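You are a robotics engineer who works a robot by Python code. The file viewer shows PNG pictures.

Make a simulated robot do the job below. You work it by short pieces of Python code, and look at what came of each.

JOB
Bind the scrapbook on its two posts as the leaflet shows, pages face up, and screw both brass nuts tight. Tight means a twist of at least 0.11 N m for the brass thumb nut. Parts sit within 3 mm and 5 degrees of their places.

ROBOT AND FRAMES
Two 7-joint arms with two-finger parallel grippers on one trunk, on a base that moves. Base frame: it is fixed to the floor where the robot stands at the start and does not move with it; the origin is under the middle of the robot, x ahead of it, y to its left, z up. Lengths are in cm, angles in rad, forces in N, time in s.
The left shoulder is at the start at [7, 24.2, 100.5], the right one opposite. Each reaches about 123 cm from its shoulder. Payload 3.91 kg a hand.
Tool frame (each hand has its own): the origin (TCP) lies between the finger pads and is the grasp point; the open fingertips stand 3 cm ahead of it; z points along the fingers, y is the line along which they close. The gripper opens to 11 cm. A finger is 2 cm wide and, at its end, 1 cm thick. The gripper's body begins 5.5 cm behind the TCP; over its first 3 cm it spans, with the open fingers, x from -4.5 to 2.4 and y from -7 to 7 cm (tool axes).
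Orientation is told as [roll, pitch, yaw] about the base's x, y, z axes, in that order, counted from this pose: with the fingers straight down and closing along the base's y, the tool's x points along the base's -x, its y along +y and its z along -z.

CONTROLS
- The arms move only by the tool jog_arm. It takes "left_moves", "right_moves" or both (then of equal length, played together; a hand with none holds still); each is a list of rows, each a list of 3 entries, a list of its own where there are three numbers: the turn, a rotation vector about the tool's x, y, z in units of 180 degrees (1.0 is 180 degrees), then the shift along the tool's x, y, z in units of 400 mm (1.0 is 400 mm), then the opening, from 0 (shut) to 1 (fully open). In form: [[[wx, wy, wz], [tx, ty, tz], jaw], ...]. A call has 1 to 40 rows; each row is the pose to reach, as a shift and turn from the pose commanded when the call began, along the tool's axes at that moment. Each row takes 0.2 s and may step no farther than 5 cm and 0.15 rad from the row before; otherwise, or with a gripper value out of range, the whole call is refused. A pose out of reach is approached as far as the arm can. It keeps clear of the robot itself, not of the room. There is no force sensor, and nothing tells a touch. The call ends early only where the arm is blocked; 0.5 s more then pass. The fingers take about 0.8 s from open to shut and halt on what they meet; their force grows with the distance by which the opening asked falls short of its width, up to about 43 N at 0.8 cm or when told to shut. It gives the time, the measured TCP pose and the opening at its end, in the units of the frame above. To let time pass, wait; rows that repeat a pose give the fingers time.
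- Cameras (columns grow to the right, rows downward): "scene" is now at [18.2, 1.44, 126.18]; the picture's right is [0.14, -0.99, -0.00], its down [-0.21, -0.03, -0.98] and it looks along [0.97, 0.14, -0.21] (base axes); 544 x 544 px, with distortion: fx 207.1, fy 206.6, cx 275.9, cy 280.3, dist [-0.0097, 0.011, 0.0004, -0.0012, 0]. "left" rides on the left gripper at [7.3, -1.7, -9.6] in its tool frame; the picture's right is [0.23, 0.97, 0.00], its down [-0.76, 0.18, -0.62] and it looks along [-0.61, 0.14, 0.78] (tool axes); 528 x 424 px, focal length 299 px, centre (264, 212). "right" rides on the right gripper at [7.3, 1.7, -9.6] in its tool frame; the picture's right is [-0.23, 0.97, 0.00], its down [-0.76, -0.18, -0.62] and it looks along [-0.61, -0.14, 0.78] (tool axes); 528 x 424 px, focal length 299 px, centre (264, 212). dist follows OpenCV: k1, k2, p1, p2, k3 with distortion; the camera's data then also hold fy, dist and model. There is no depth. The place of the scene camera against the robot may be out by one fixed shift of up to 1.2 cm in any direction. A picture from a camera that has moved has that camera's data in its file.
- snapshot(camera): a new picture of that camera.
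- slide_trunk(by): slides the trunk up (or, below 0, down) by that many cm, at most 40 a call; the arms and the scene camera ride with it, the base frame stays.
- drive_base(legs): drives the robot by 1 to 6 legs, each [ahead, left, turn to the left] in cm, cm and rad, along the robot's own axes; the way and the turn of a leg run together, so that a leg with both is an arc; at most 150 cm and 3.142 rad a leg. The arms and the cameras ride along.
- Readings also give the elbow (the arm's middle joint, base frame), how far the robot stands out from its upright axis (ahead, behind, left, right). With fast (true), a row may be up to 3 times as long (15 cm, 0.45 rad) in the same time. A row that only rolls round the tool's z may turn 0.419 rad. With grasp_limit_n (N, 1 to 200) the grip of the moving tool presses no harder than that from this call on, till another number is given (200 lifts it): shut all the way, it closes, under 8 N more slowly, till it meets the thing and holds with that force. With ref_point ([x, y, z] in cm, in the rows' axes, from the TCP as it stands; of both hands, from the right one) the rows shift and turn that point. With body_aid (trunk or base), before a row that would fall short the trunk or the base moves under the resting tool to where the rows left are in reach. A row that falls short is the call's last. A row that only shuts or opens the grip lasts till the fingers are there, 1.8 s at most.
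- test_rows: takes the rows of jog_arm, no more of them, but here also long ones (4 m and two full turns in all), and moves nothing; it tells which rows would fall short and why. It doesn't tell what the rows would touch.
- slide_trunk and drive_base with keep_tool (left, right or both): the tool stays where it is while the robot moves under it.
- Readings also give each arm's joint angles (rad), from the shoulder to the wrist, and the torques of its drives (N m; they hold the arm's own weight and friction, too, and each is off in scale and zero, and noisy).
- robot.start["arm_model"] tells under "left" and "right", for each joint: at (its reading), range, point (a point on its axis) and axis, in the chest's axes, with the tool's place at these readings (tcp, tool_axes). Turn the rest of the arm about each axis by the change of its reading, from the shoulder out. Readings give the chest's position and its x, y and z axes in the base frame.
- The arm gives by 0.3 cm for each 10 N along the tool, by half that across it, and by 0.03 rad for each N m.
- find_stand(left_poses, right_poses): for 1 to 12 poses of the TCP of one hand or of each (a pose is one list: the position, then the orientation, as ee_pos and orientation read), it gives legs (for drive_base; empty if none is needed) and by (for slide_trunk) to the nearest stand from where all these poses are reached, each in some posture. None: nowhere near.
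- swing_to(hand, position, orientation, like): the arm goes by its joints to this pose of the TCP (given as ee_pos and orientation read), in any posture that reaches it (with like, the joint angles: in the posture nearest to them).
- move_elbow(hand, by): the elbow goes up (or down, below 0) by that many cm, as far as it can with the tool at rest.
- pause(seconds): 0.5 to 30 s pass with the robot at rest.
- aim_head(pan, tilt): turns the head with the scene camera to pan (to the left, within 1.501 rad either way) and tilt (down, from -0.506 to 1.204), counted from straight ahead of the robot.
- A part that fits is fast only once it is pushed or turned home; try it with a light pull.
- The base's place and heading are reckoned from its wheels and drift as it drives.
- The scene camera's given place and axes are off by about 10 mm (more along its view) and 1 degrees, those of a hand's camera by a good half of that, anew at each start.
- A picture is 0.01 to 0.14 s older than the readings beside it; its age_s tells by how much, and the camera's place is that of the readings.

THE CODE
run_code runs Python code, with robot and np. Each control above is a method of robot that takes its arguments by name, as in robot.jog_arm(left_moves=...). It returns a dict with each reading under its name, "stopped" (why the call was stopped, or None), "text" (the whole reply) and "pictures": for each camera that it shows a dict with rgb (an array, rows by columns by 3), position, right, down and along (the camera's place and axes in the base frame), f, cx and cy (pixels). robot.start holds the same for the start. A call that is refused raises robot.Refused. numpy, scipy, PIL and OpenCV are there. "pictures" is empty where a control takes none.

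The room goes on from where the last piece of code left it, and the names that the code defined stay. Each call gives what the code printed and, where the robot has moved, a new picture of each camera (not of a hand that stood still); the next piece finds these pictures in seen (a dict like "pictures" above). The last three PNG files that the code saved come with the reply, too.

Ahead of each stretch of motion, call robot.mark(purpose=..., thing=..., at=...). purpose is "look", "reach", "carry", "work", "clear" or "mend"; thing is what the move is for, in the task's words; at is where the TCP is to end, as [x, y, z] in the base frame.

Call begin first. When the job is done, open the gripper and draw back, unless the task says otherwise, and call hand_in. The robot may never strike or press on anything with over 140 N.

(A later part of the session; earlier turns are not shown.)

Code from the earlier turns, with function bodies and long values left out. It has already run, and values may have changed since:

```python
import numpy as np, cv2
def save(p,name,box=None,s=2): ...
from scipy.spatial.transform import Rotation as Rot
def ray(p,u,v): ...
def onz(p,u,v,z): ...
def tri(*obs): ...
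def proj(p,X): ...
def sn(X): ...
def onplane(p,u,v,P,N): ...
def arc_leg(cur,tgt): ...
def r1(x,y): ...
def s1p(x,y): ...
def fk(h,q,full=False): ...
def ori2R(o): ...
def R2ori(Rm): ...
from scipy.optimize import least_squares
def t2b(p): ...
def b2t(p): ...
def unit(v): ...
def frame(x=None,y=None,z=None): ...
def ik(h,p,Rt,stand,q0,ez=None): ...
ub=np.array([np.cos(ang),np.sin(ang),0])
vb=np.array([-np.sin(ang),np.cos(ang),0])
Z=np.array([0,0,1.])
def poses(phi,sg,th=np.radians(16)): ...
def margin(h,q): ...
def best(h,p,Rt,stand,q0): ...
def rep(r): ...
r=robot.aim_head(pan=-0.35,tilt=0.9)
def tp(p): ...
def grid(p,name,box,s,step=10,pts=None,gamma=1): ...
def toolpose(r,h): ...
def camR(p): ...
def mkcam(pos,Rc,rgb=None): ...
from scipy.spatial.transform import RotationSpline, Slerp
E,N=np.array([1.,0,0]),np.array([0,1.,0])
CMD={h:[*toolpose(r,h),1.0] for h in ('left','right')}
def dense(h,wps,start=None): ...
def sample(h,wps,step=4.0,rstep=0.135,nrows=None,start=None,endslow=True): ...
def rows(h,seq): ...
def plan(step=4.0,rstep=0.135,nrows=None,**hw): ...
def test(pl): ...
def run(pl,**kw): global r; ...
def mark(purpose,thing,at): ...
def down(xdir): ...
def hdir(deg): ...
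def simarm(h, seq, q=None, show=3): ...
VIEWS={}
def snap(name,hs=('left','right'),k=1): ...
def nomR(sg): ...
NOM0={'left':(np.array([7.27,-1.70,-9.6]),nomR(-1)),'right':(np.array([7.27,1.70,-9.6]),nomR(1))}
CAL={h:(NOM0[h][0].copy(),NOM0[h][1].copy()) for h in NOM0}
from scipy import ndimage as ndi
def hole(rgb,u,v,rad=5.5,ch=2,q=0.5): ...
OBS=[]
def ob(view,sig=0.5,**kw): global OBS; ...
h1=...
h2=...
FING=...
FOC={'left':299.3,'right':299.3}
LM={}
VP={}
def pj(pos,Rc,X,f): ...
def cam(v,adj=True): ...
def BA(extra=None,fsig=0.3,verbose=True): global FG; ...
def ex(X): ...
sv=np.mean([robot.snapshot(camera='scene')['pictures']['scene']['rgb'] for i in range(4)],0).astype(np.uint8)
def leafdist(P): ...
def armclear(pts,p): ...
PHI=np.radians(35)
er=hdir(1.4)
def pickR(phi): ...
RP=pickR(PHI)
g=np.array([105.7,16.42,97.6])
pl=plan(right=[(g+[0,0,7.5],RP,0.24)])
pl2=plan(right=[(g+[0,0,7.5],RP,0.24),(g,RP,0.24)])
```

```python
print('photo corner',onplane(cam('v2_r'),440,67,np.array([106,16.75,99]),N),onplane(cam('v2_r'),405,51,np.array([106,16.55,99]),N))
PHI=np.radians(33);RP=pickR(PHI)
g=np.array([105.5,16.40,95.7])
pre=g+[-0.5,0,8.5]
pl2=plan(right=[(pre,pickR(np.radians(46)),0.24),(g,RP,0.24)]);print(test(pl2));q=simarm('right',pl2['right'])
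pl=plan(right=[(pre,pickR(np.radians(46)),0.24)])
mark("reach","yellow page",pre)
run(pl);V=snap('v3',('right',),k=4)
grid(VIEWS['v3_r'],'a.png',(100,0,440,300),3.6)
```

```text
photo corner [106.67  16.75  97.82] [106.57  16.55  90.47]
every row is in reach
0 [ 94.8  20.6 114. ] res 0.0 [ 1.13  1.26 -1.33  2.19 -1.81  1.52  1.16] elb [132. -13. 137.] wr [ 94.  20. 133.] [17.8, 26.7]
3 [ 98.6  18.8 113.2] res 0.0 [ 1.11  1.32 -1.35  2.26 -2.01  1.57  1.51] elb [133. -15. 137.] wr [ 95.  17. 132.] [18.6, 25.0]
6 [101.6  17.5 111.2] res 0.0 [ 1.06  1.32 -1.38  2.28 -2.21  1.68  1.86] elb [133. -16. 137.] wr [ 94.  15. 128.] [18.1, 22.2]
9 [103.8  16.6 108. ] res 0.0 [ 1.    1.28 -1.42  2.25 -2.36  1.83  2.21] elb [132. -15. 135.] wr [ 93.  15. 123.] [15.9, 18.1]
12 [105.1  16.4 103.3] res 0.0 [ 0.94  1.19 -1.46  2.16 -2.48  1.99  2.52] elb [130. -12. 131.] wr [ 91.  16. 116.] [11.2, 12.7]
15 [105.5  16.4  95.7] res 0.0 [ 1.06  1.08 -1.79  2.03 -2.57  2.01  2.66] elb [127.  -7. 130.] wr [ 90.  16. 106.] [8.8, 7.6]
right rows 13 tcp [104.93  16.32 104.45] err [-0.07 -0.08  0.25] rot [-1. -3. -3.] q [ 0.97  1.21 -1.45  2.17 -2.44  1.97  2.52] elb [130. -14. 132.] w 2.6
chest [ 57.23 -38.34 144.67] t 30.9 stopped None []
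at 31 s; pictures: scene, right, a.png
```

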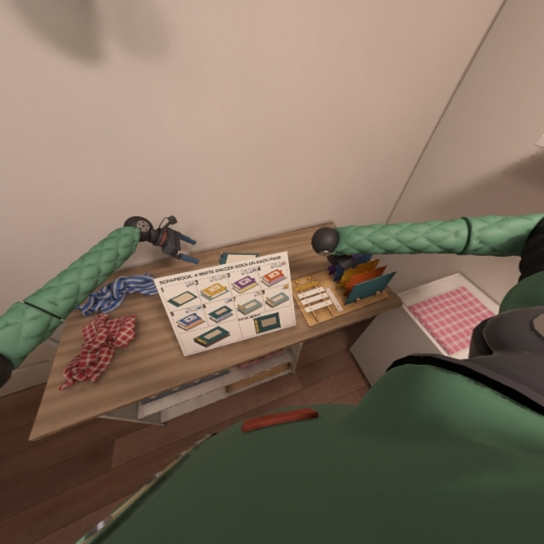

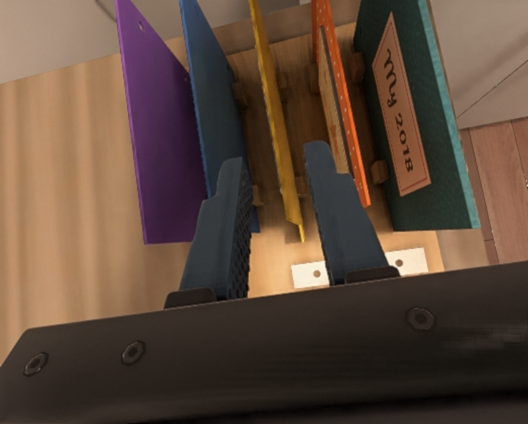

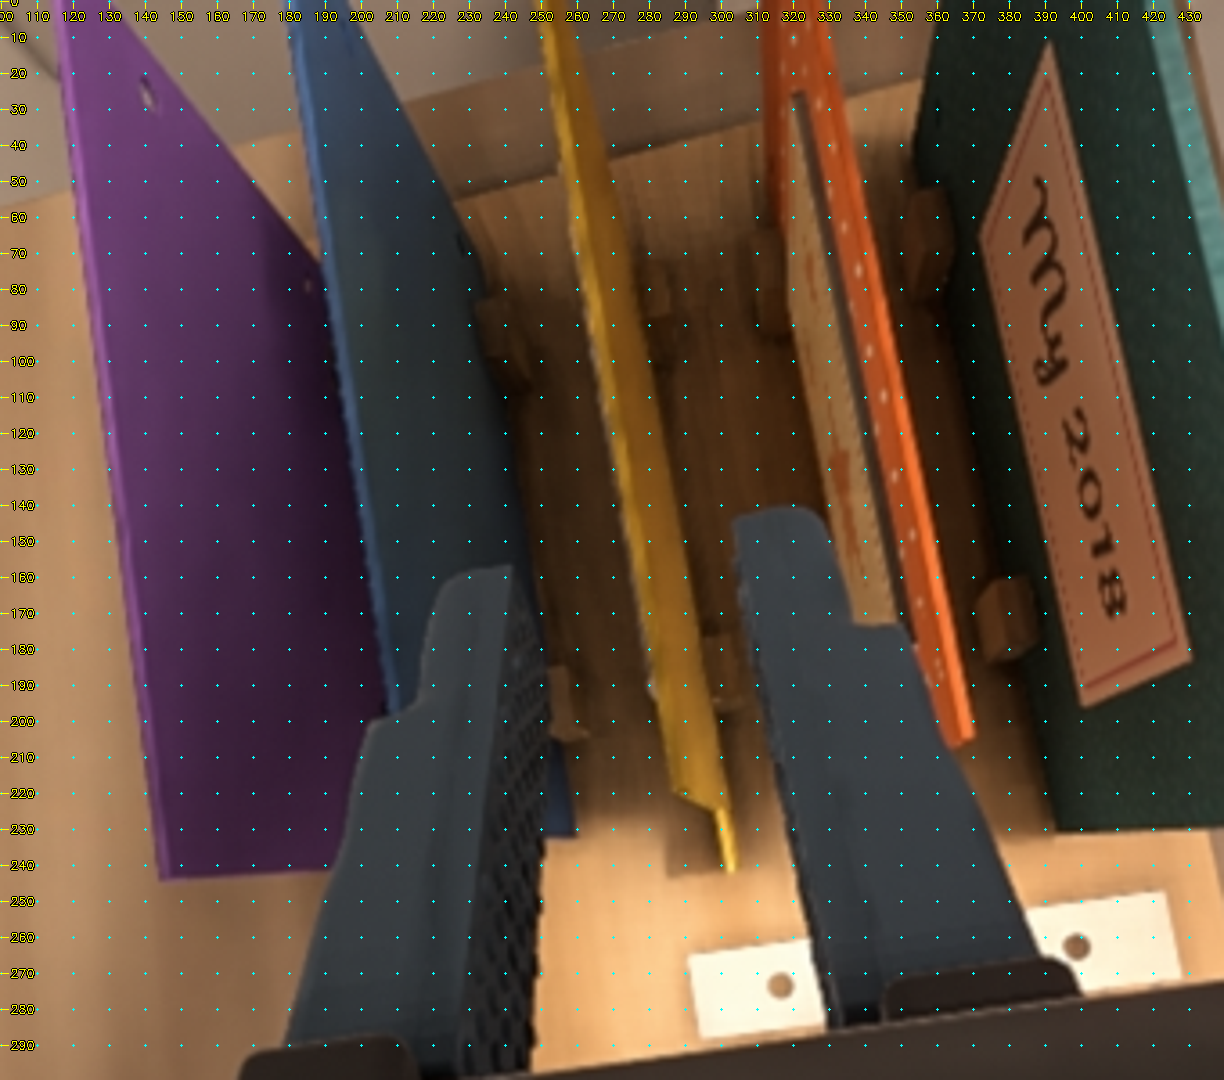

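```python
c1,d1=hole(VIEWS['v3_r']['rgb'],316.7,273.4,rad=6.5);c2,d2=hole(VIEWS['v3_r']['rgb'],398.8,262.5,rad=6.5);print(c1,d1,c2,d2)
ob('v3_r',0.25,s4b=c1,s4a=c2);ob('v1_r',0.25,s4a=hole(VIEWS['v1_r']['rgb'],191.6,133.6,ch=1)[0])
ob('v3_r',0.8,yTL=(287,219.5),oTL=(367.5,205),puTL=(145,243.8),gBL=(393,230.3),blBL=(259.5,232),yTab=(302.7,242))
FING+=[('right',2.62,(1,-1),(241.7,156.7)),('right',2.62,(1,1),(303.3,144))]
ex0=ex
def ex(X): return ex0(X)+[(np.linalg.norm(X['s4a']-X['s4b'])-np.linalg.norm(X['t1']-X['t2']))/0.02,(X['s4a'][2]-X['s4b'][2])/0.02]
BA(ex)
for k in sorted(LM): print(k,LM[k])
print(np.linalg.norm(LM['t1']-LM['t2']))
c=cam('v3_r')
print('y far',onz(c,252,1,LM['yTL'][2]),'o far',onz(c,326,1,LM['oTL'][2]))
print('hole dia',d1*((LM['s4b']-c['position'])@c['along'])/299.3)
print('purple holes',[onplane(c,*uv,LM['puTL']-0.1*N,hdir(91.4)) for uv in ((140.7,25),(185,79.5))])
```

```text
[316.45 273.39] 7.280546924858486 [398.01 263.59] 8.604829411486797
cost 28.4 n 225
left [-0.26  0.74  0.11] [ -3.    2.9 -11.5] -0.0 sd [0.06 0.06 0.12] [3.1 3.7 2.4]
right [-0.17 -0.63  0.45] [-4.8 -1.6 -3.4] 0.1 sd [0.06 0.03 0.12] [2.5 1.8 1.8]
finger [0.97 0.08 2.89] [0.01 0.02 0.11]
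v0_l rms 0.42 [-0.01  0.   -0.  ] [-0.1  0.4 -0. ] []
v0_r rms 0.47 [-0.01  0.05 -0.02] [ 1.   0.2 -0.3] []
v1_l rms 0.22 [0.   0.01 0.01] [ 0.3 -0.1  0.3] []
v1_r rms 0.29 [ 0.03 -0.02 -0.03] [ 0.7  0.4 -1.3] []
v2_l rms 0.2 [-0.01 -0.02  0.  ] [ 0.1  0.  -0.2] []
v2_r rms 0.17 [-0.    0.02  0.02] [-0.2 -0.2  0.3] []
v3_r rms 0.28 [ 0.   -0.03  0.03] [-0.1 -0.3  0.9] []
fing rms 0.39
A [55.43 43.05 86.35]
B [60.28 55.84 86.35]
C [73.33 36.26 86.35]
D [78.18 49.06 86.35]
a [59.28 42.99 86.36]
b [63.22 53.34 86.36]
b1 [57.8  45.53 86.36]
b2 [60.42 52.46 86.35]
blBL [104.82  20.31  86.64]
blTL [104.69  20.52  99.65]
blTab [103.18  20.4   98.96]
bra [88.43 21.18 88.  ]
brb [95.84 21.37 88.  ]
c [72.44 38.06 86.35]
d [76.37 48.42 86.35]
gBL [103.15   7.76  86.59]
nut1 [89.04 25.26 87.59]
oBL [104.98  11.96  86.87]
oTL [104.9   12.15  99.84]
oTab [103.39  12.01  96.2 ]
puTL [104.59  24.86  99.62]
puTab [103.65  24.6   91.73]
s1a [88.6  10.37 87.97]
s1b [96.01 10.57 87.97]
s2a [88.61 14.13 87.98]
s2b [96.02 14.32 87.98]
s3a [88.54 17.38 87.98]
s3b [95.95 17.57 87.98]
s4a [100.2    7.97  87.01]
s4b [100.17  15.37  87.01]
t1 [57.8  45.53 89.84]
t2 [60.42 52.46 89.84]
trayLF [85.12  3.81 86.53]
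trayRB [123.91  27.97  86.14]
yTL [104.75  16.4   99.86]
yTab [103.31  16.07  89.8 ]
7.410970925231956
y far [117.7   16.57  99.86] o far [116.57  12.46  99.84]
hole dia 0.684684270876336
purple holes [array([120.66,  25.16,  96.91]), array([120.67,  25.16,  89.12])]
at 31 s; pictures: none, as the robot has not moved
```

```python
er=hdir(1.1);PHI=np.radians(34);RP=pickR(PHI)
g=np.array([105.85,16.48,95.55])
pl=plan(right=[(g,RP,0.22)],step=3,rstep=0.06)
pl['right']+=[(g,RP,0.22),(g,RP,0.0)]
print(test(pl))
mark("reach","yellow page",g)
run(pl);V=snap('y_g',('right',),k=2)
```

```text
every row is in reach
right rows 7 tcp [105.88  16.47  95.76] err [ 0.03 -0.01  0.21] rot [-2. -2.  4.] q [ 0.97  1.1  -1.66  2.03 -2.61  2.02  2.61] elb [128.  -9. 129.] w 0.38
chest [ 57.16 -38.48 144.63] t 33.2 stopped None []
at 33 s; pictures: scene, right
```

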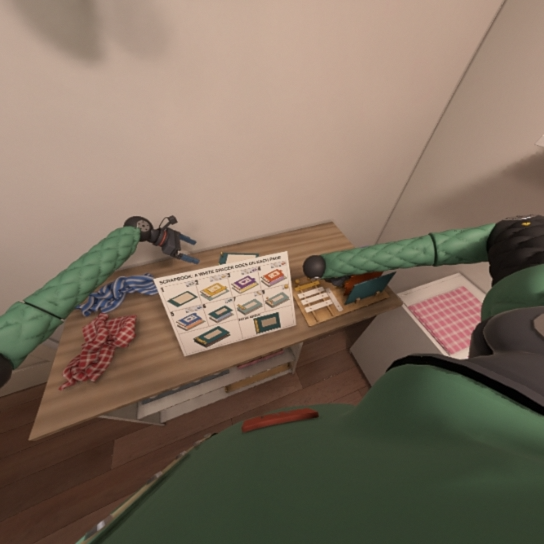

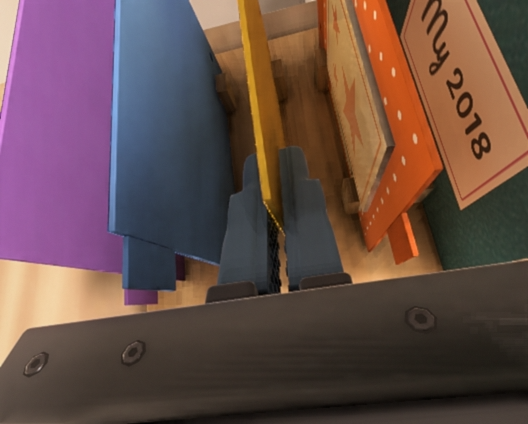

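```python
def book():
    global PC,ub,vb
    PC=(LM['t1']+LM['t2'])/2;vb=unit((LM['t2']-LM['t1'])*[1,1,0]);ub=np.cross(vb,Z)
book();print(PC,ub)
def boxpts(lo,hi,k=4): return np.array(np.meshgrid(*[np.linspace(a,b,k) for a,b in zip(lo,hi)])).reshape(3,-1).T
def handpts(h,w):
    sg=1 if h=='right' else -1
    sph=np.array([unit(x) for x in boxpts([-1,-1,-1],[1,1,1],4)])
    cb=NOM0[h][0]+(boxpts([-1.4,-1.4,-2.7],[1.4,1.4,0],2))@NOM0[h][1].T
    f=np.vstack([boxpts([-1,w/2,0.8],[1,w/2+1,3],2),boxpts([-1,w/2,-5.5],[1,w/2+1.7,0.8],3)])
    return dict(body=np.vstack([boxpts([-2.4,-5.9,-10],[2.4,5.9,-5.5]),boxpts([-4.5,-1.8,-10],[-2.4,1.8,-5.5],2)]),cam=cb,wrist=sph*5.4+[0,0,-19],fing=np.vstack([f,f*[1,-1,1]]))
def boxd(Q,lo,hi): return np.linalg.norm(np.maximum(0,np.maximum(np.array(lo)-Q,Q-np.array(hi))),axis=1).min()
RACK={'gr':([103.0,7.5,86.5],[122.4,8.2,100.6]),'or':([103.3,11.9,86.5],[122,12.8,99.9]),'ye':([103.3,16,86.5],[122,17,99.9]),'bl':([103.1,20.2,86.5],[121.8,21.2,99.8]),'pu':([103.5,24.5,86.5],[121.8,25.5,99.8])}
def clear(seq,held=None,h='right',skip=()):
    o='left' if h=='right' else 'right'
    OP=np.vstack(list(handpts(o,11*CMD[o][2]).values()))@CMD[o][1].T+CMD[o][0];best={}
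    for i,(p,Rt,j) in enumerate(seq):
        parts=handpts(h,11*j)
        if held is not None: parts['held']=held
        for nm,Q in parts.items():
            Q=Q@Rt.T+p
            ds=dict(wall=60.5-Q[:,1].max(),table=Q[:,2].min()-86.1,leaf=leafdist(Q).min(),other=np.linalg.norm(Q[:,None]-OP[None],axis=2).min(),rack=min([boxd(Q,*b) for k,b in RACK.items() if k not in skip]+[99]))
            for k,d in ds.items():
                if d<best.get((k,nm),(99,))[0]: best[(k,nm)]=(round(float(d),1),i)
    print({k[0]+'-'+k[1]:v for k,v in sorted(best.items()) if v[0]<5})
def grasp_page(view,Hc,er):
    v=VIEWS[view];Rpg=np.stack([-er,Z,np.cross(-er,Z)],1)
    t=v['R'].T@(Hc-v['p']);t[1]=0.1
    Rr=CMD['right'][1].T@Rpg
    return t,Rr          # hole centre and page axes in the tool frame
def page_pose(G,Hw,th):
    u=ub*np.cos(th)+Z*np.sin(th);Rw=np.stack([u,vb,np.cross(u,vb)],1);Rt=Rw@G[1].T
    return Hw-Rt@G[0],Rt
def pagepts(G,L=17.6,W=6.7): return boxpts([-1.3,-W,0],[L,W,0],7)[::7]@G[1].T+G[0]
def carry_page(G,hover,th):
    g,Rg,_=CMD['right'];pe,Re=page_pose(G,hover,th)
    R1=pickR(np.radians(50));rv=Rot.from_matrix(Re@R1.T).as_rotvec()
    if rv[2]<0: rv=rv*(1-2*np.pi/np.linalg.norm(rv))
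    Ri=lambda a: Rot.from_rotvec(rv*a).as_matrix()@R1
    return [(g+[0,0,4],pickR(np.radians(37)),0),(g+[0,0,12],pickR(np.radians(46)),0),(g+[-0.5,0,21],R1,0),([101,max(g[1]+6,25),121],Ri(0.18),0),([91,33,118],Ri(0.48),0),(pe+[7,-3,10],Ri(0.82),0),(pe,Re,0)]
del RACK['ye']
G=grasp_page('y_g_r',np.array([104.75+16.05,16.65,93.2]),er);print(G)
TH=np.radians(12)
w=carry_page(G,PC+[0,0,1.6],TH);pl=plan(right=w);print(len(pl['right']))
clear(pl['right'],pagepts(G));print(test(pl));q=simarm('right',pl['right'])
```

```text
[59.11 48.99 89.84] [ 0.94 -0.35  0.  ]
(array([ 6.17,  0.1 , 13.83]), array([[-0.56,  0.83, -0.  ],
       [ 0.  , -0.  , -1.  ],
       [-0.83, -0.56,  0.  ]]))
26
{'leaf-wrist': (4.4, 0), 'rack-body': (2.5, 0), 'rack-fing': (1.9, 0), 'rack-held': (3.5, 0), 'table-body': (3.4, 25), 'table-held': (1.8, 0), 'wall-cam': (1.7, 25), 'wall-held': (4.3, 22), 'wall-wrist': (4.5, 25)}
every row is in reach
0 [105.8  16.5  97.7] res 0.0 [ 1.    1.12 -1.67  2.06 -2.57  2.01  2.6 ] elb [128.  -9. 130.] wr [ 90.  16. 109.] [9.6, 7.9]
3 [105.8  16.5 109.4] res 0.0 [ 1.12  1.26 -1.54  2.22 -2.35  1.97  2.51] elb [132. -13. 136.] wr [ 93.  16. 123.] [15.2, 18.2]
6 [104.4  18.2 118.8] res 0.0 [ 1.23  1.32 -1.42  2.28 -2.17  1.91  2.36] elb [133. -15. 139.] wr [ 94.  16. 135.] [22.3, 28.5]
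9 [ 99.9  26.2 120.9] res 0.0 [ 1.25  1.27 -1.34  2.18 -2.05  1.61  2.11] elb [132. -13. 139.] wr [ 95.  21. 139.] [24.2, 32.0]
12 [ 94.6  30.3 119.6] res 0.0 [ 1.21  1.25 -1.3   2.11 -1.9   1.27  1.87] elb [131. -12. 138.] wr [ 96.  24. 137.] [23.1, 31.0]
15 [ 89.5  34.5 117. ] res 0.0 [ 1.12  1.19 -1.27  1.99 -1.65  0.98  1.5 ] elb [130. -10. 135.] wr [ 98.  28. 133.] [21.8, 28.2]
18 [ 84.9  39.6 111.1] res 0.0 [ 0.96  1.04 -1.17  1.75 -1.25  0.87  0.92] elb [126.  -6. 128.] wr [ 99.  36. 124.] [22.2, 23.9]
21 [ 79.9  43.7 103.6] res 0.0 [ 0.81  0.81 -1.02  1.44 -0.93  1.06  0.35] elb [118.  -1. 119.] wr [ 97.  44. 112.] [24.9, 13.9]
24 [74.4 46.1 95.7] res 0.0 [ 0.78  0.56 -0.97  1.06 -0.79  1.38 -0.05] elb [107.   4. 112.] wr [ 93.  50. 100.] [21.2, 6.3]
25 [73.7 46.3 94.6] res 0.0 [ 0.78  0.52 -0.97  1.   -0.78  1.43 -0.1 ] elb [105.   5. 112.] wr [92. 51. 98.] [20.2, 6.0]
at 33 s; pictures: scene
```

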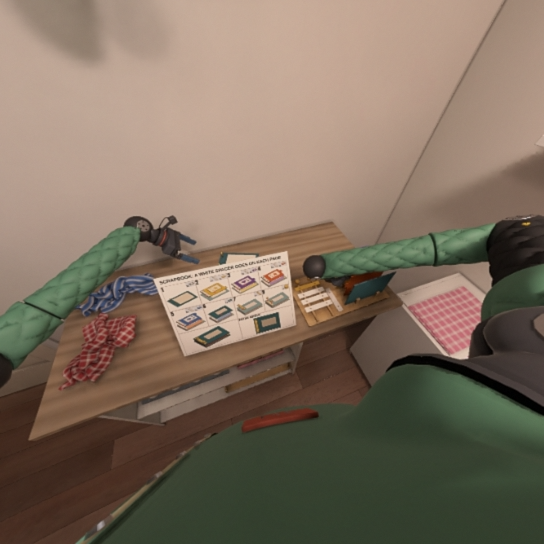

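```python
st=b2t(r['chest position'])+[0,1.2,-0.8]
for ez in (134,138,141):
    q0,e_,pts=ik('right',CMD['right'][0],CMD['right'][1],st,np.array(r['right_joint angles']),ez);print(ez,q0,pts[3])
    q=simarm('right',pl['right'],q0,show=8)
```

```text
134 [ 1.27  1.06 -2.04  2.03 -2.46  1.92  2.75] [126.69  -3.65 134.  ]
0 [105.8  16.5  97.7] res 0.0 [ 1.29  1.09 -2.02  2.06 -2.44  1.92  2.73] elb [128.  -5. 135.] wr [ 90.  16. 109.] [9.6, 7.9]
8 [101.4  24.4 121. ] res 0.0 [ 1.59  1.28 -1.73  2.2  -2.04  1.63  2.24] elb [132. -12. 144.] wr [ 95.  20. 138.] [24.0, 31.7]
16 [ 87.9  36.2 115.4] res 0.0 [ 1.37  1.17 -1.61  1.92 -1.44  0.79  1.31] elb [130.  -7. 139.] wr [ 98.  31. 130.] [21.6, 26.7]
24 [74.4 46.1 95.7] res 0.0 [ 0.88  0.6  -1.2   1.06 -0.6   1.31 -0.13] elb [109.   6. 116.] wr [ 93.  50. 100.] [22.2, 7.9]
25 [73.7 46.3 94.6] res 0.0 [ 0.88  0.56 -1.19  1.   -0.59  1.37 -0.17] elb [107.   6. 115.] wr [92. 51. 98.] [21.3, 7.3]
138 [ 1.44  1.   -2.26  2.03 -2.37  1.85  2.84] [125.12  -0.17 138.  ]
0 [105.8  16.5  97.7] res 0.0 [ 1.47  1.03 -2.25  2.06 -2.36  1.85  2.81] elb [126.  -1. 139.] wr [ 90.  16. 109.] [9.6, 7.9]
8 [101.4  24.4 121. ] res 0.0 [ 1.81  1.26 -1.98  2.2  -2.01  1.56  2.27] elb [132. -12. 148.] wr [ 95.  20. 138.] [24.0, 31.7]
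16 [ 87.9  36.2 115.4] res 0.0 [ 1.55  1.16 -1.83  1.92 -1.38  0.71  1.3 ] elb [129.  -6. 143.] wr [ 98.  31. 130.] [21.6, 26.7]
24 [74.4 46.1 95.7] res 0.0 [ 0.94  0.62 -1.32  1.06 -0.5   1.28 -0.18] elb [110.   7. 118.] wr [ 93.  50. 100.] [22.5, 8.9]
25 [73.7 46.3 94.6] res 0.0 [ 0.93  0.58 -1.31  1.   -0.49  1.34 -0.22] elb [108.   7. 117.] wr [92. 51. 98.] [21.6, 8.3]
141 [ 1.55  0.94 -2.41  2.03 -2.31  1.78  2.9 ] [123.38   2.54 141.  ]
0 [105.8  16.5  97.7] res 0.0 [ 1.59  0.97 -2.4   2.06 -2.3   1.78  2.88] elb [124.   1. 142.] wr [ 90.  16. 109.] [9.6, 7.9]
8 [101.4  24.4 121. ] res 0.0 [ 1.97  1.24 -2.16  2.2  -1.98  1.51  2.29] elb [131. -12. 150.] wr [ 95.  20. 138.] [24.0, 31.7]
16 [ 87.9  36.2 115.4] res 0.0 [ 1.67  1.14 -1.97  1.92 -1.33  0.66  1.28] elb [129.  -6. 145.] wr [ 98.  31. 130.] [21.6, 26.7]
24 [74.4 46.1 95.7] res 0.0 [ 0.97  0.62 -1.39  1.06 -0.44  1.27 -0.21] elb [110.   7. 119.] wr [ 93.  50. 100.] [22.6, 9.6]
25 [73.7 46.3 94.6] res 0.0 [ 0.96  0.58 -1.39  1.   -0.43  1.33 -0.25] elb [108.   8. 118.] wr [92. 51. 98.] [21.7, 8.9]
at 33 s; pictures: none, as the robot has not moved
```

```python
mark("carry","yellow page",w[-1][0])
r=robot.move_elbow(hand='right',by=11);rep(r)
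pe,Re=w[-1][:2]
pl=plan(right=w[:-1]+[(pe+[4.0,-1.5,6.0],Slerp([0,1],Rot.from_matrix([w[-2][1],Re]))(0.45).as_matrix(),0)])
clear(pl['right'],pagepts(G))
run(pl);V=snap('y_c',k=2)
```

```text
left tcp [ 48.52  45.79 101.05] q [ 0.87  0.57 -1.01  1.45  1.59 -1.15  2.14] elb [  5.9   4.6 115.3] w 10.97
right tcp [105.75  16.39  95.76] q [ 1.48  0.99 -2.29  2.03 -2.37  1.84  2.86] elb [124.6  -0.5 139.3] w 0.38
base [ 56.94 -39.4 ] 0.006 chest [ 57.21 -38.25 144.56] t 35.2 stopped None []
{'leaf-wrist': (4.4, 0), 'rack-body': (2.5, 0), 'rack-fing': (1.9, 0), 'rack-held': (3.5, 0), 'table-held': (1.8, 0), 'wall-cam': (4.8, 23), 'wall-held': (4.4, 23)}
right rows 24 tcp [ 77.66  44.73 100.94] err [-0.01 -0.07  0.3 ] rot [ 3. -2.  4.] q [ 1.02  0.79 -1.38  1.31 -0.56  1.05  0.02] elb [117.   3. 124.] w 0.38
chest [ 57.11 -38.08 144.85] t 41.1 stopped None []
at 41 s; pictures: scene, right
```

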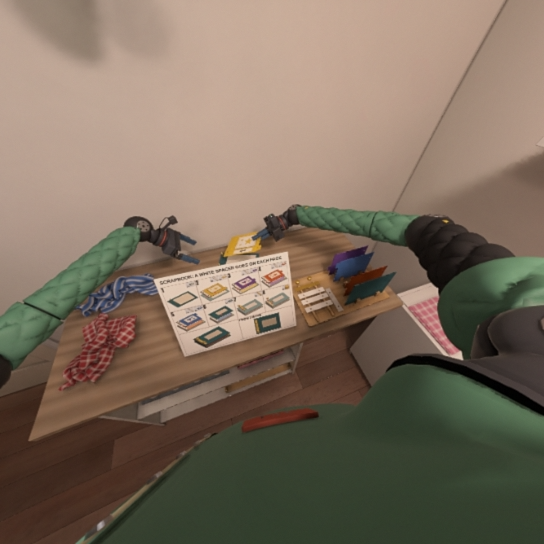

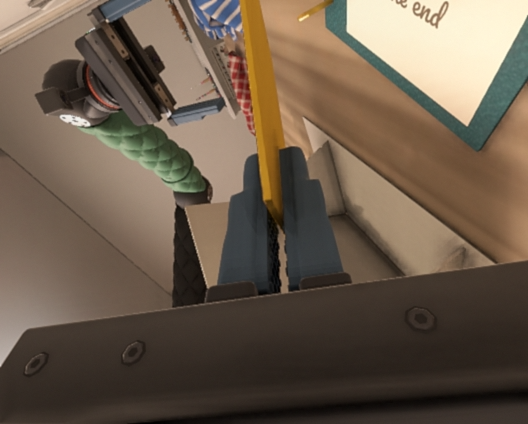

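```python
c=cam('y_c_r');v=VIEWS['y_c_r']
grid(v,'a.png',(220,0,500,160),5,pts=proj(c,[LM[k] for k in ('t1','b1','A','C','a','c')]))
im=np.hstack([VIEWS['y_g_r']['rgb'][:240,220:320],v['rgb'][:240,220:320]]);grid(im,'b.png',(0,0,200,240),4.5)
save(VIEWS['y_c_l'],'c.png',None,2)
```

```text
at 41 s; pictures: a.png, b.png, c.png
```

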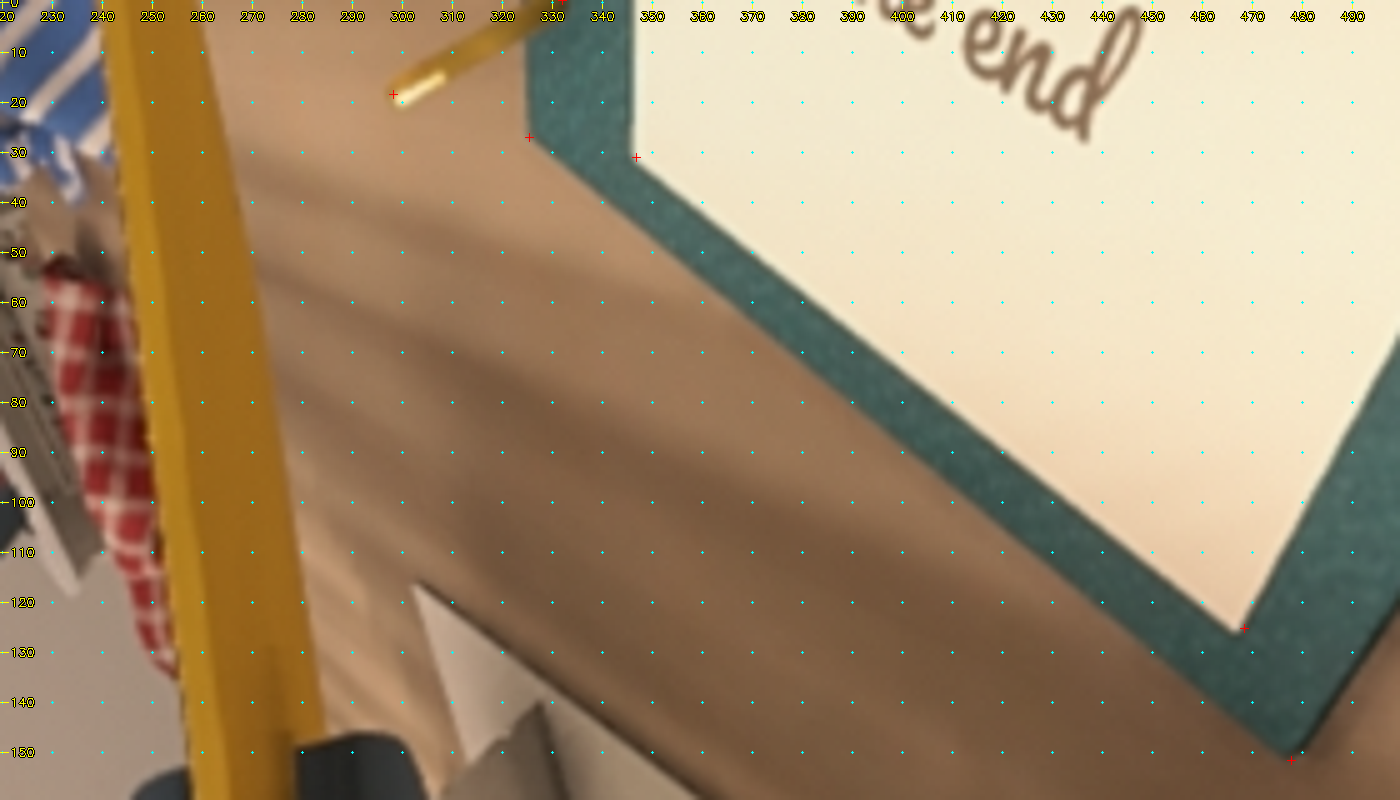

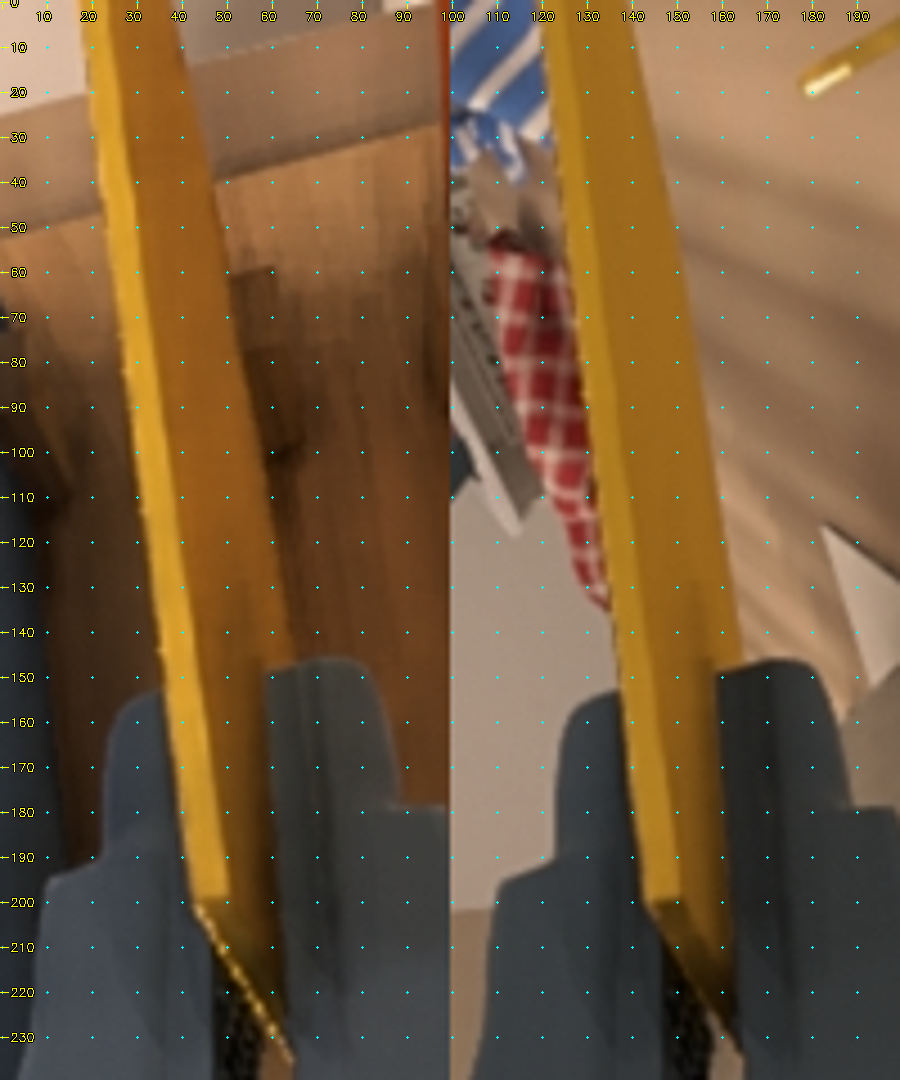

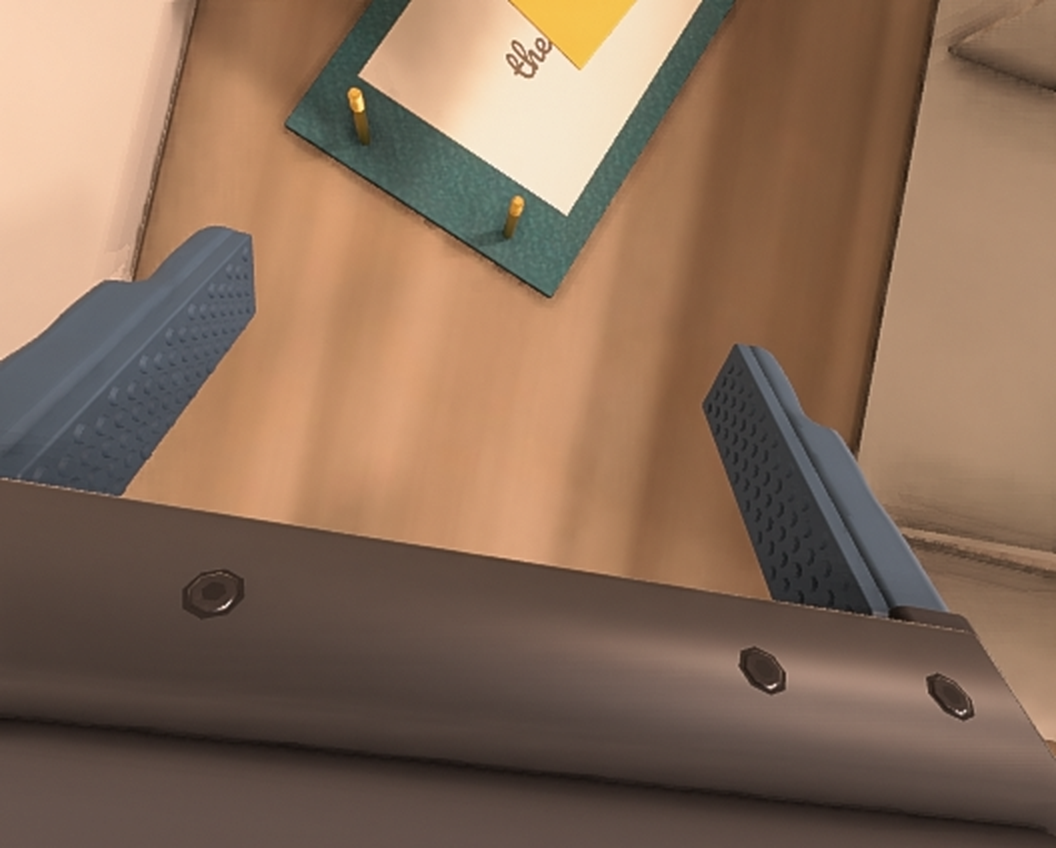

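```python
ob('y_c_r',0.5,A=(324.8,27.5),C=(477.3,151.5),a=(346,31.5),c=(467.5,126.5));ob('y_c_r',0.8,t1=(298.5,18.5))
pe,Re=page_pose(G,PC+[0,0,1.1],TH)
pl=plan(right=[(pe,Re,0)],step=3,rstep=0.1)
clear(pl['right'],pagepts(G))
mark("carry","yellow page",pe)
run(pl);V=snap('y_h',k=4)
cl=cam('y_h_l');cr=cam('y_h_r')
grid(VIEWS['y_h_l'],'a.png',(130,0,330,160),6.5,pts=proj(cl,[LM[k] for k in ('t1','t2','A','B')]))
grid(VIEWS['y_h_r'],'b.png',(220,0,380,120),8,pts=proj(cr,[LM[k] for k in ('t1','b1','A','C','a','c')]))
```

```text
{'table-body': (2.9, 2), 'table-held': (4.6, 2), 'wall-cam': (1.7, 2), 'wall-held': (4.4, 0), 'wall-wrist': (4.5, 2)}
right rows 3 tcp [73.61 46.36 94.3 ] err [-0.06  0.06  0.16] rot [ 3. -1. -5.] q [ 0.94  0.59 -1.32  1.   -0.49  1.33 -0.23] elb [108.   6. 118.] w 0.38
chest [ 57.07 -38.06 144.72] t 42.2 stopped None []
at 42 s; pictures: scene, right, a.png, b.png
```

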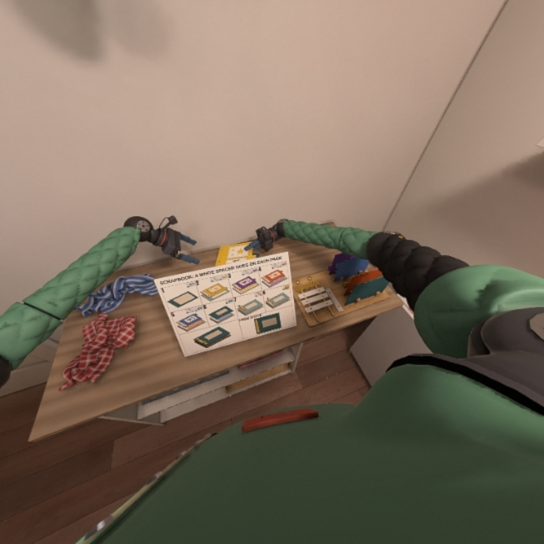

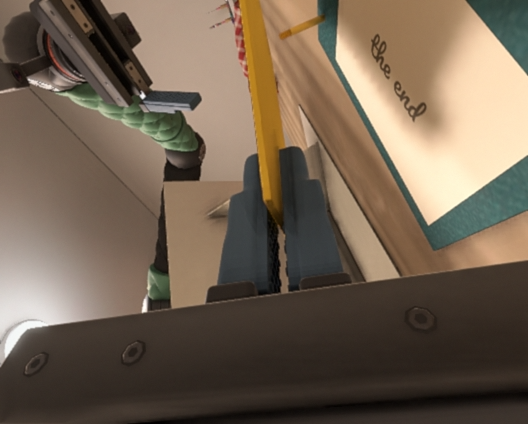

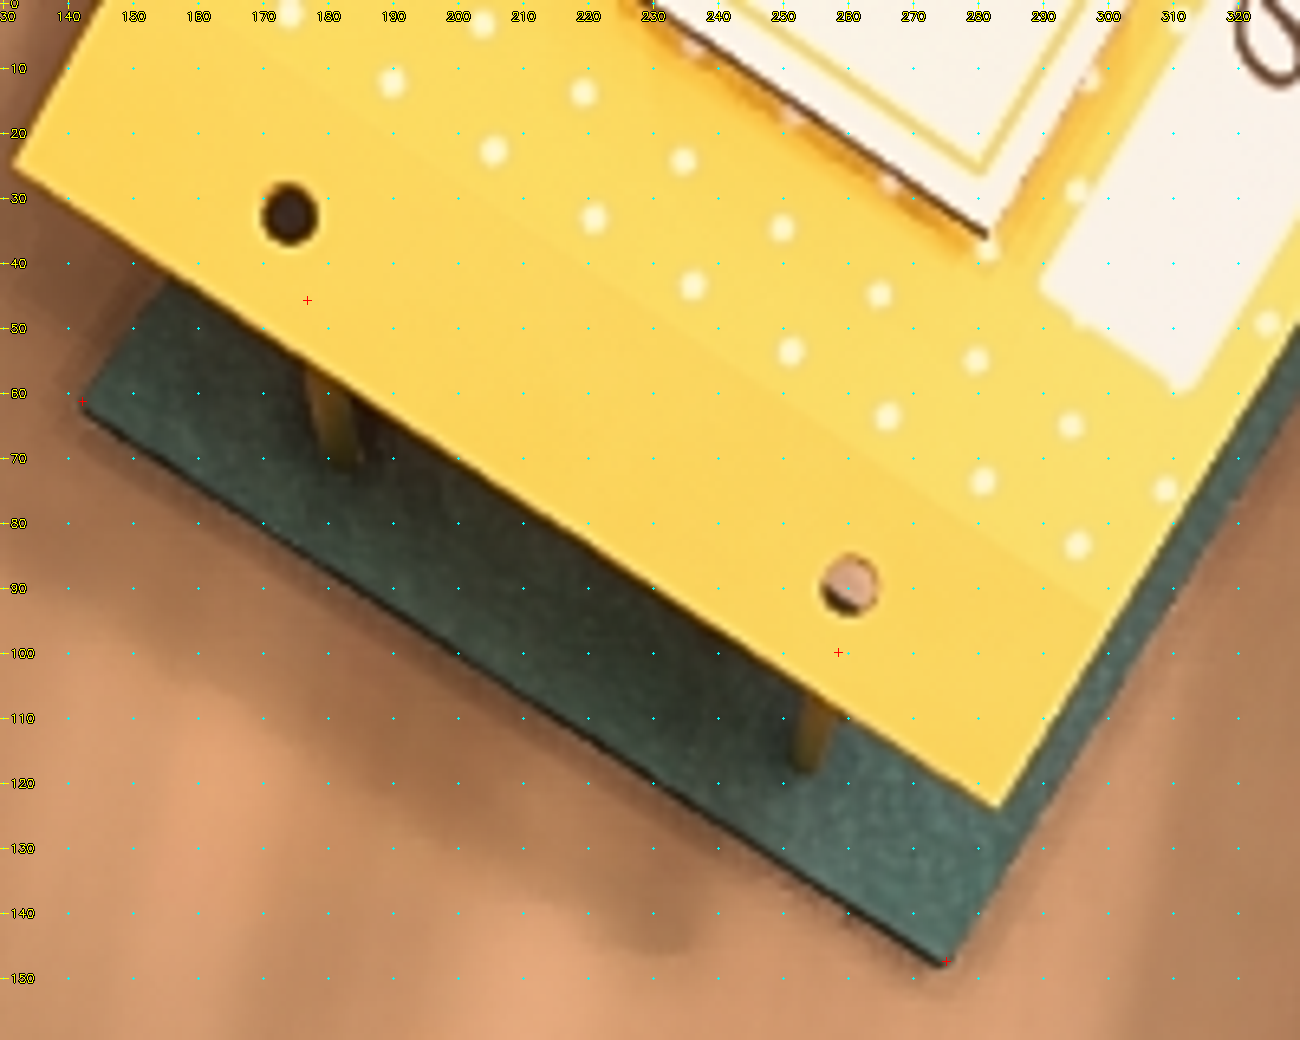

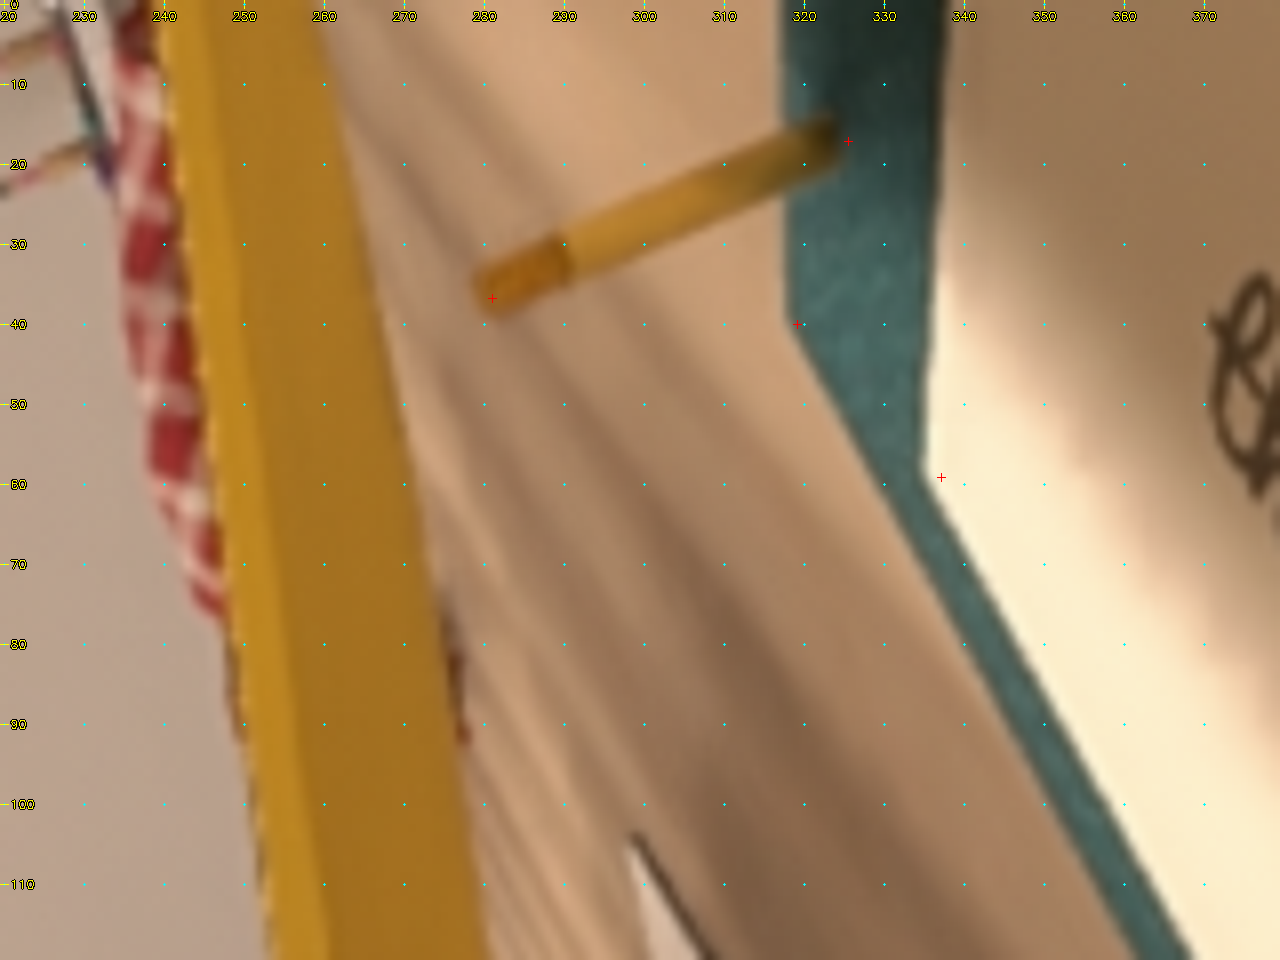

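```python
def edgefit(rgb,u,v,R=4.4,out=2.5,nr=48,ret=False):
    # centre of a hole's rim: radial half-contrast points, robust ellipse fit
    im=rgb.astype(float);c=np.array([u,v],float)
    for it in range(3):
        P=[];W=[]
        rr=np.arange(max(R-2.6,0.3),R+out+0.01,0.1)
        for a in np.linspace(0,2*np.pi,nr,endpoint=False):
            d=np.array([np.cos(a),np.sin(a)]);xy=c+rr[:,None]*d
            pr=np.stack([ndi.map_coordinates(im[:,:,k],[xy[:,1],xy[:,0]],order=1,mode='nearest') for k in range(3)],1)
            bg=pr[-5:].mean(0);fg=pr[:8].mean(0);dv=fg-bg;con=np.linalg.norm(dv)
            if con<20: continue
            t=(pr-bg)@dv/con**2;i=np.where(t>0.5)[0]
            if len(i)==0 or i[-1]>=len(rr)-1: continue
            i=i[-1];x=rr[i]+0.1*(t[i]-0.5)/(t[i]-t[i+1]);P.append(c+x*d);W.append(min(con,120)/120)
        P=np.array(P);W=np.array(W)
        def f(x):
            d=P-x[:2];a=np.arctan2(d[:,1],d[:,0]);return np.r_[W*(np.hypot(*d.T)-x[2]-x[3]*np.cos(2*a)-x[4]*np.sin(2*a)),0.3*x[3:]]
        s=least_squares(f,[*c,R,0,0],loss='cauchy',f_scale=0.2);c=s.x[:2];R=s.x[2]
    return c,R,np.sqrt(np.mean(s.fun**2))
DP=7.411
def holes3d(c,uv1,uv2,dz=0):
    o,d1=ray(c,*uv1);_,d2=ray(c,*uv2)
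    def P(z): return o+d1*(z-dz/2-o[2])/d1[2],o+d2*(z+dz/2-o[2])/d2[2]
    z=least_squares(lambda z:np.linalg.norm(np.subtract(*P(z[0])))-DP,[90.]).x[0]
    return P(z)
def bk(X): d=np.array(X)-PC;return np.array([d@ub,d@vb,d[2]])
def reloc(name,ref='v2_l',verbose=True):
    # left camera's small drift, from the table's grain against the reference picture
    a=VIEWS[ref]['rgb'].mean(2).astype(np.float32);b=VIEWS[name]['rgb'].mean(2).astype(np.float32)
    hp=lambda x:(cv2.GaussianBlur(x,(0,0),0.8)-cv2.GaussianBlur(x,(0,0),4))/cv2.GaussianBlur(x,(0,0),4)
    a,b=hp(a),hp(b);out=[]
    for (x,y) in ((142,62),(275,147),(205,105),(90,35),(75,105),(462,40),(445,160),(480,25)):
        T=a[y-9:y+10,x-9:x+10];m=cv2.matchTemplate(b[y-15:y+16,x-15:x+16],T,cv2.TM_CCOEFF_NORMED)
        m2=cv2.resize(m,None,fx=10,fy=10,interpolation=cv2.INTER_CUBIC);j,i=np.unravel_index(m2.argmax(),m2.shape)
        out.append([x,y,(i+.5)/10-.5-6,(j+.5)/10-.5-6,m2.max()])
    if verbose: print(np.array(out))
    return np.array(out)
o=reloc('y_h_l')
rgb=VIEWS['y_h_l']['rgb']
h1=edgefit(rgb,260.2,89.5);h2=edgefit(rgb,174,32.5);print(h1,h2)
c=cam('v2_l');sh=o[:2,2:4].mean(0)
Ha,Hb=holes3d(c,h1[0]-sh,h2[0]-sh);print(bk(Ha),bk(Hb))
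for z in (0.9,1.1,1.3,1.5): print(z,bk(onz(c,*(h1[0]-sh),PC[2]+z)),bk(onz(c,*(h2[0]-sh),PC[2]+z)),bk(onz(c,*(np.array([283.2,124.3])-sh),PC[2]+z-0.3)),bk(onz(c,*(np.array([131,25])-sh),PC[2]+z-0.3)))
v=VIEWS['y_h_r'];print('kin',bk(v['p']+v['R']@G[0]))
```

```text
[[142.    62.    -0.45  -0.35   0.95]
 [275.   147.    -0.45  -0.35   1.  ]
 [205.   105.    -0.45  -0.45   0.97]
 [ 90.    35.    -0.35   0.55   1.  ]
 [ 75.   105.    -0.35   0.65   1.  ]
 [462.    40.    -0.45   0.75   1.01]
 [445.   160.     0.55  -3.55   1.01]
 [480.    25.    -0.15   0.15   0.91]]
(array([260.3 ,  89.73]), np.float64(4.671313777619586), np.float64(0.11215293097774609)) (array([174.12,  32.63]), np.float64(4.4369282676196065), np.float64(0.12249902365677297))
[ 0.23 -3.56  1.18] [0.2  3.85 1.18]
0.9 [ 0.36 -3.53  0.9 ] [0.33 3.98 0.9 ] [-0.81 -6.4   0.6 ] [-0.89  6.87  0.6 ]
1.1 [ 0.27 -3.55  1.1 ] [0.23 3.88 1.1 ] [-0.89 -6.4   0.8 ] [-0.97  6.75  0.8 ]
1.3 [ 0.17 -3.58  1.3 ] [0.14 3.79 1.3 ] [-0.98 -6.39  1.  ] [-1.06  6.64  1.  ]
1.5 [ 0.07 -3.6   1.5 ] [0.04 3.7  1.5 ] [-1.06 -6.39  1.2 ] [-1.14  6.52  1.2 ]
kin [-0.05  0.09  1.31]
at 42 s; pictures: none, as the robot has not moved
```

```python
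def spine_h(name,tip,ue,rowsy,x0):
    # height of the page's lower spine edge above the near post's tip, from the holding hand's camera
    c=cam(name);rgb=VIEWS[name]['rgb'].astype(float);sh=np.array(tip)-proj(c,LM['t1'])[0];out=[]
    for y in rowsy:
        x=int(round(x0(y)));pr=rgb[y,x-5:x+6];dv=pr[-2:].mean(0)-pr[:2].mean(0);t=(pr-pr[:2].mean(0))@dv/(dv@dv)
        xe=x-5-0.5+(1-np.clip(t,0,1)).sum()
        out.append([xe,*bk(onplane(c,xe-sh[0],y-sh[1],PC+ue*ub,ub))])
    return np.array(out)
print(spine_h('y_h_r',(279.6,36.8),-0.9,range(4,70,8),lambda y:259+0.205*y))
def nudge(G,du,dv,dz,dyaw=0,dth=0):
    p,Rt,_=CMD['right'];Hh=p+Rt@G[0];Q=Rot.from_rotvec(dyaw*Z).as_matrix()@Rot.from_rotvec(-dth*vb).as_matrix()
    Rn=Q@Rt;return Hh+du*ub+dv*vb+dz*Z-Rn@G[0],Rn
```

```text
[[260.49  -0.9   -1.42   0.73]
 [261.92  -0.9   -2.01   0.75]
 [262.89  -0.9   -2.62   0.8 ]
 [265.09  -0.9   -3.3    0.76]
 [266.66  -0.9   -4.01   0.77]
 [268.11  -0.9   -4.75   0.78]
 [269.95  -0.9   -5.55   0.77]
 [272.13  -0.9   -6.42   0.73]
 [272.59  -0.9   -7.28   0.83]]
at 42 s; pictures: none, as the robot has not moved
```

```python
pe,Re=nudge(G,-0.225,-0.145,-0.8,-0.004)
mark("carry","yellow page",pe)
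run(plan(right=[(pe,Re,0)],nrows=2));V=snap('y_i',k=4)
def holes_left(name,zg=0.4,R=4.4,ref='v2_l',pts=((142,62),(275,147))):
    o=reloc(name,ref,False);sh=o[:2,2:4].mean(0);c=cam(ref);rgb=VIEWS[name]['rgb']
    g=proj(c,[LM['t1']+[0,0,zg],LM['t2']+[0,0,zg]])+sh;hs=[]
    for uv in g:
        u0,v0=int(uv[0]),int(uv[1]);y0=max(v0-12,0);w=rgb[y0:v0+13,u0-12:u0+13].astype(float)
        d=np.linalg.norm(w-np.median(w.reshape(-1,3),0),axis=2);d=np.minimum(d,70)
        m=cv2.filter2D(d,-1,cv2.getStructuringElement(cv2.MORPH_ELLIPSE,(9,9)).astype(float));j,i=np.unravel_index(m.argmax(),m.shape)
        hs.append(edgefit(rgb,u0-12+i,y0+j,R))
    Ha,Hb=holes3d(c,hs[0][0]-sh,hs[1][0]-sh)
    print('shift',o[:2,2:].ravel(),'px',[(h[0].round(2).tolist(),round(float(h[1]),2),round(float(h[2]),2)) for h in hs])
    a,b=bk(Ha),bk(Hb);print('by spacing',(a+b)/2,'yaw',round(-(b[0]-a[0])/DP,4))
    a,b=[bk(onz(c,*(h[0]-sh),PC[2]+zg)) for h in hs];print('at z',(a+b)/2,'yaw',round(-(b[0]-a[0])/DP,4))
    grid(VIEWS[name],'a.png',(125,5,300,155),7,pts=np.vstack([proj(c,[LM['t1'],LM['t2']])+sh,hs[0][0],hs[1][0]]))
holes_left('y_i_l',0.39)
grid(VIEWS['y_i_r'],'b.png',(230,0,350,80),8)
```

```text
right rows 2 tcp [73.44 46.01 93.57] err [ 0.04 -0.18  0.23] rot [-0. -1.  3.] q [ 0.94  0.58 -1.32  0.99 -0.49  1.33 -0.24] elb [107.   6. 117.] w 0.38
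chest [ 57.02 -38.04 144.79] t 43.7 stopped None []
shift [ 0.05 -0.45  0.86 -0.35 -0.55  0.99] px [([261.16, 97.09], 4.19, 0.08), ([177.59, 42.25], 4.29, 0.06)]
by spacing [ 0.07 -0.12  0.46] yaw 0.0071
at z [ 0.1  -0.1   0.39] yaw 0.0071
at 44 s; pictures: scene, right, a.png, b.png
```

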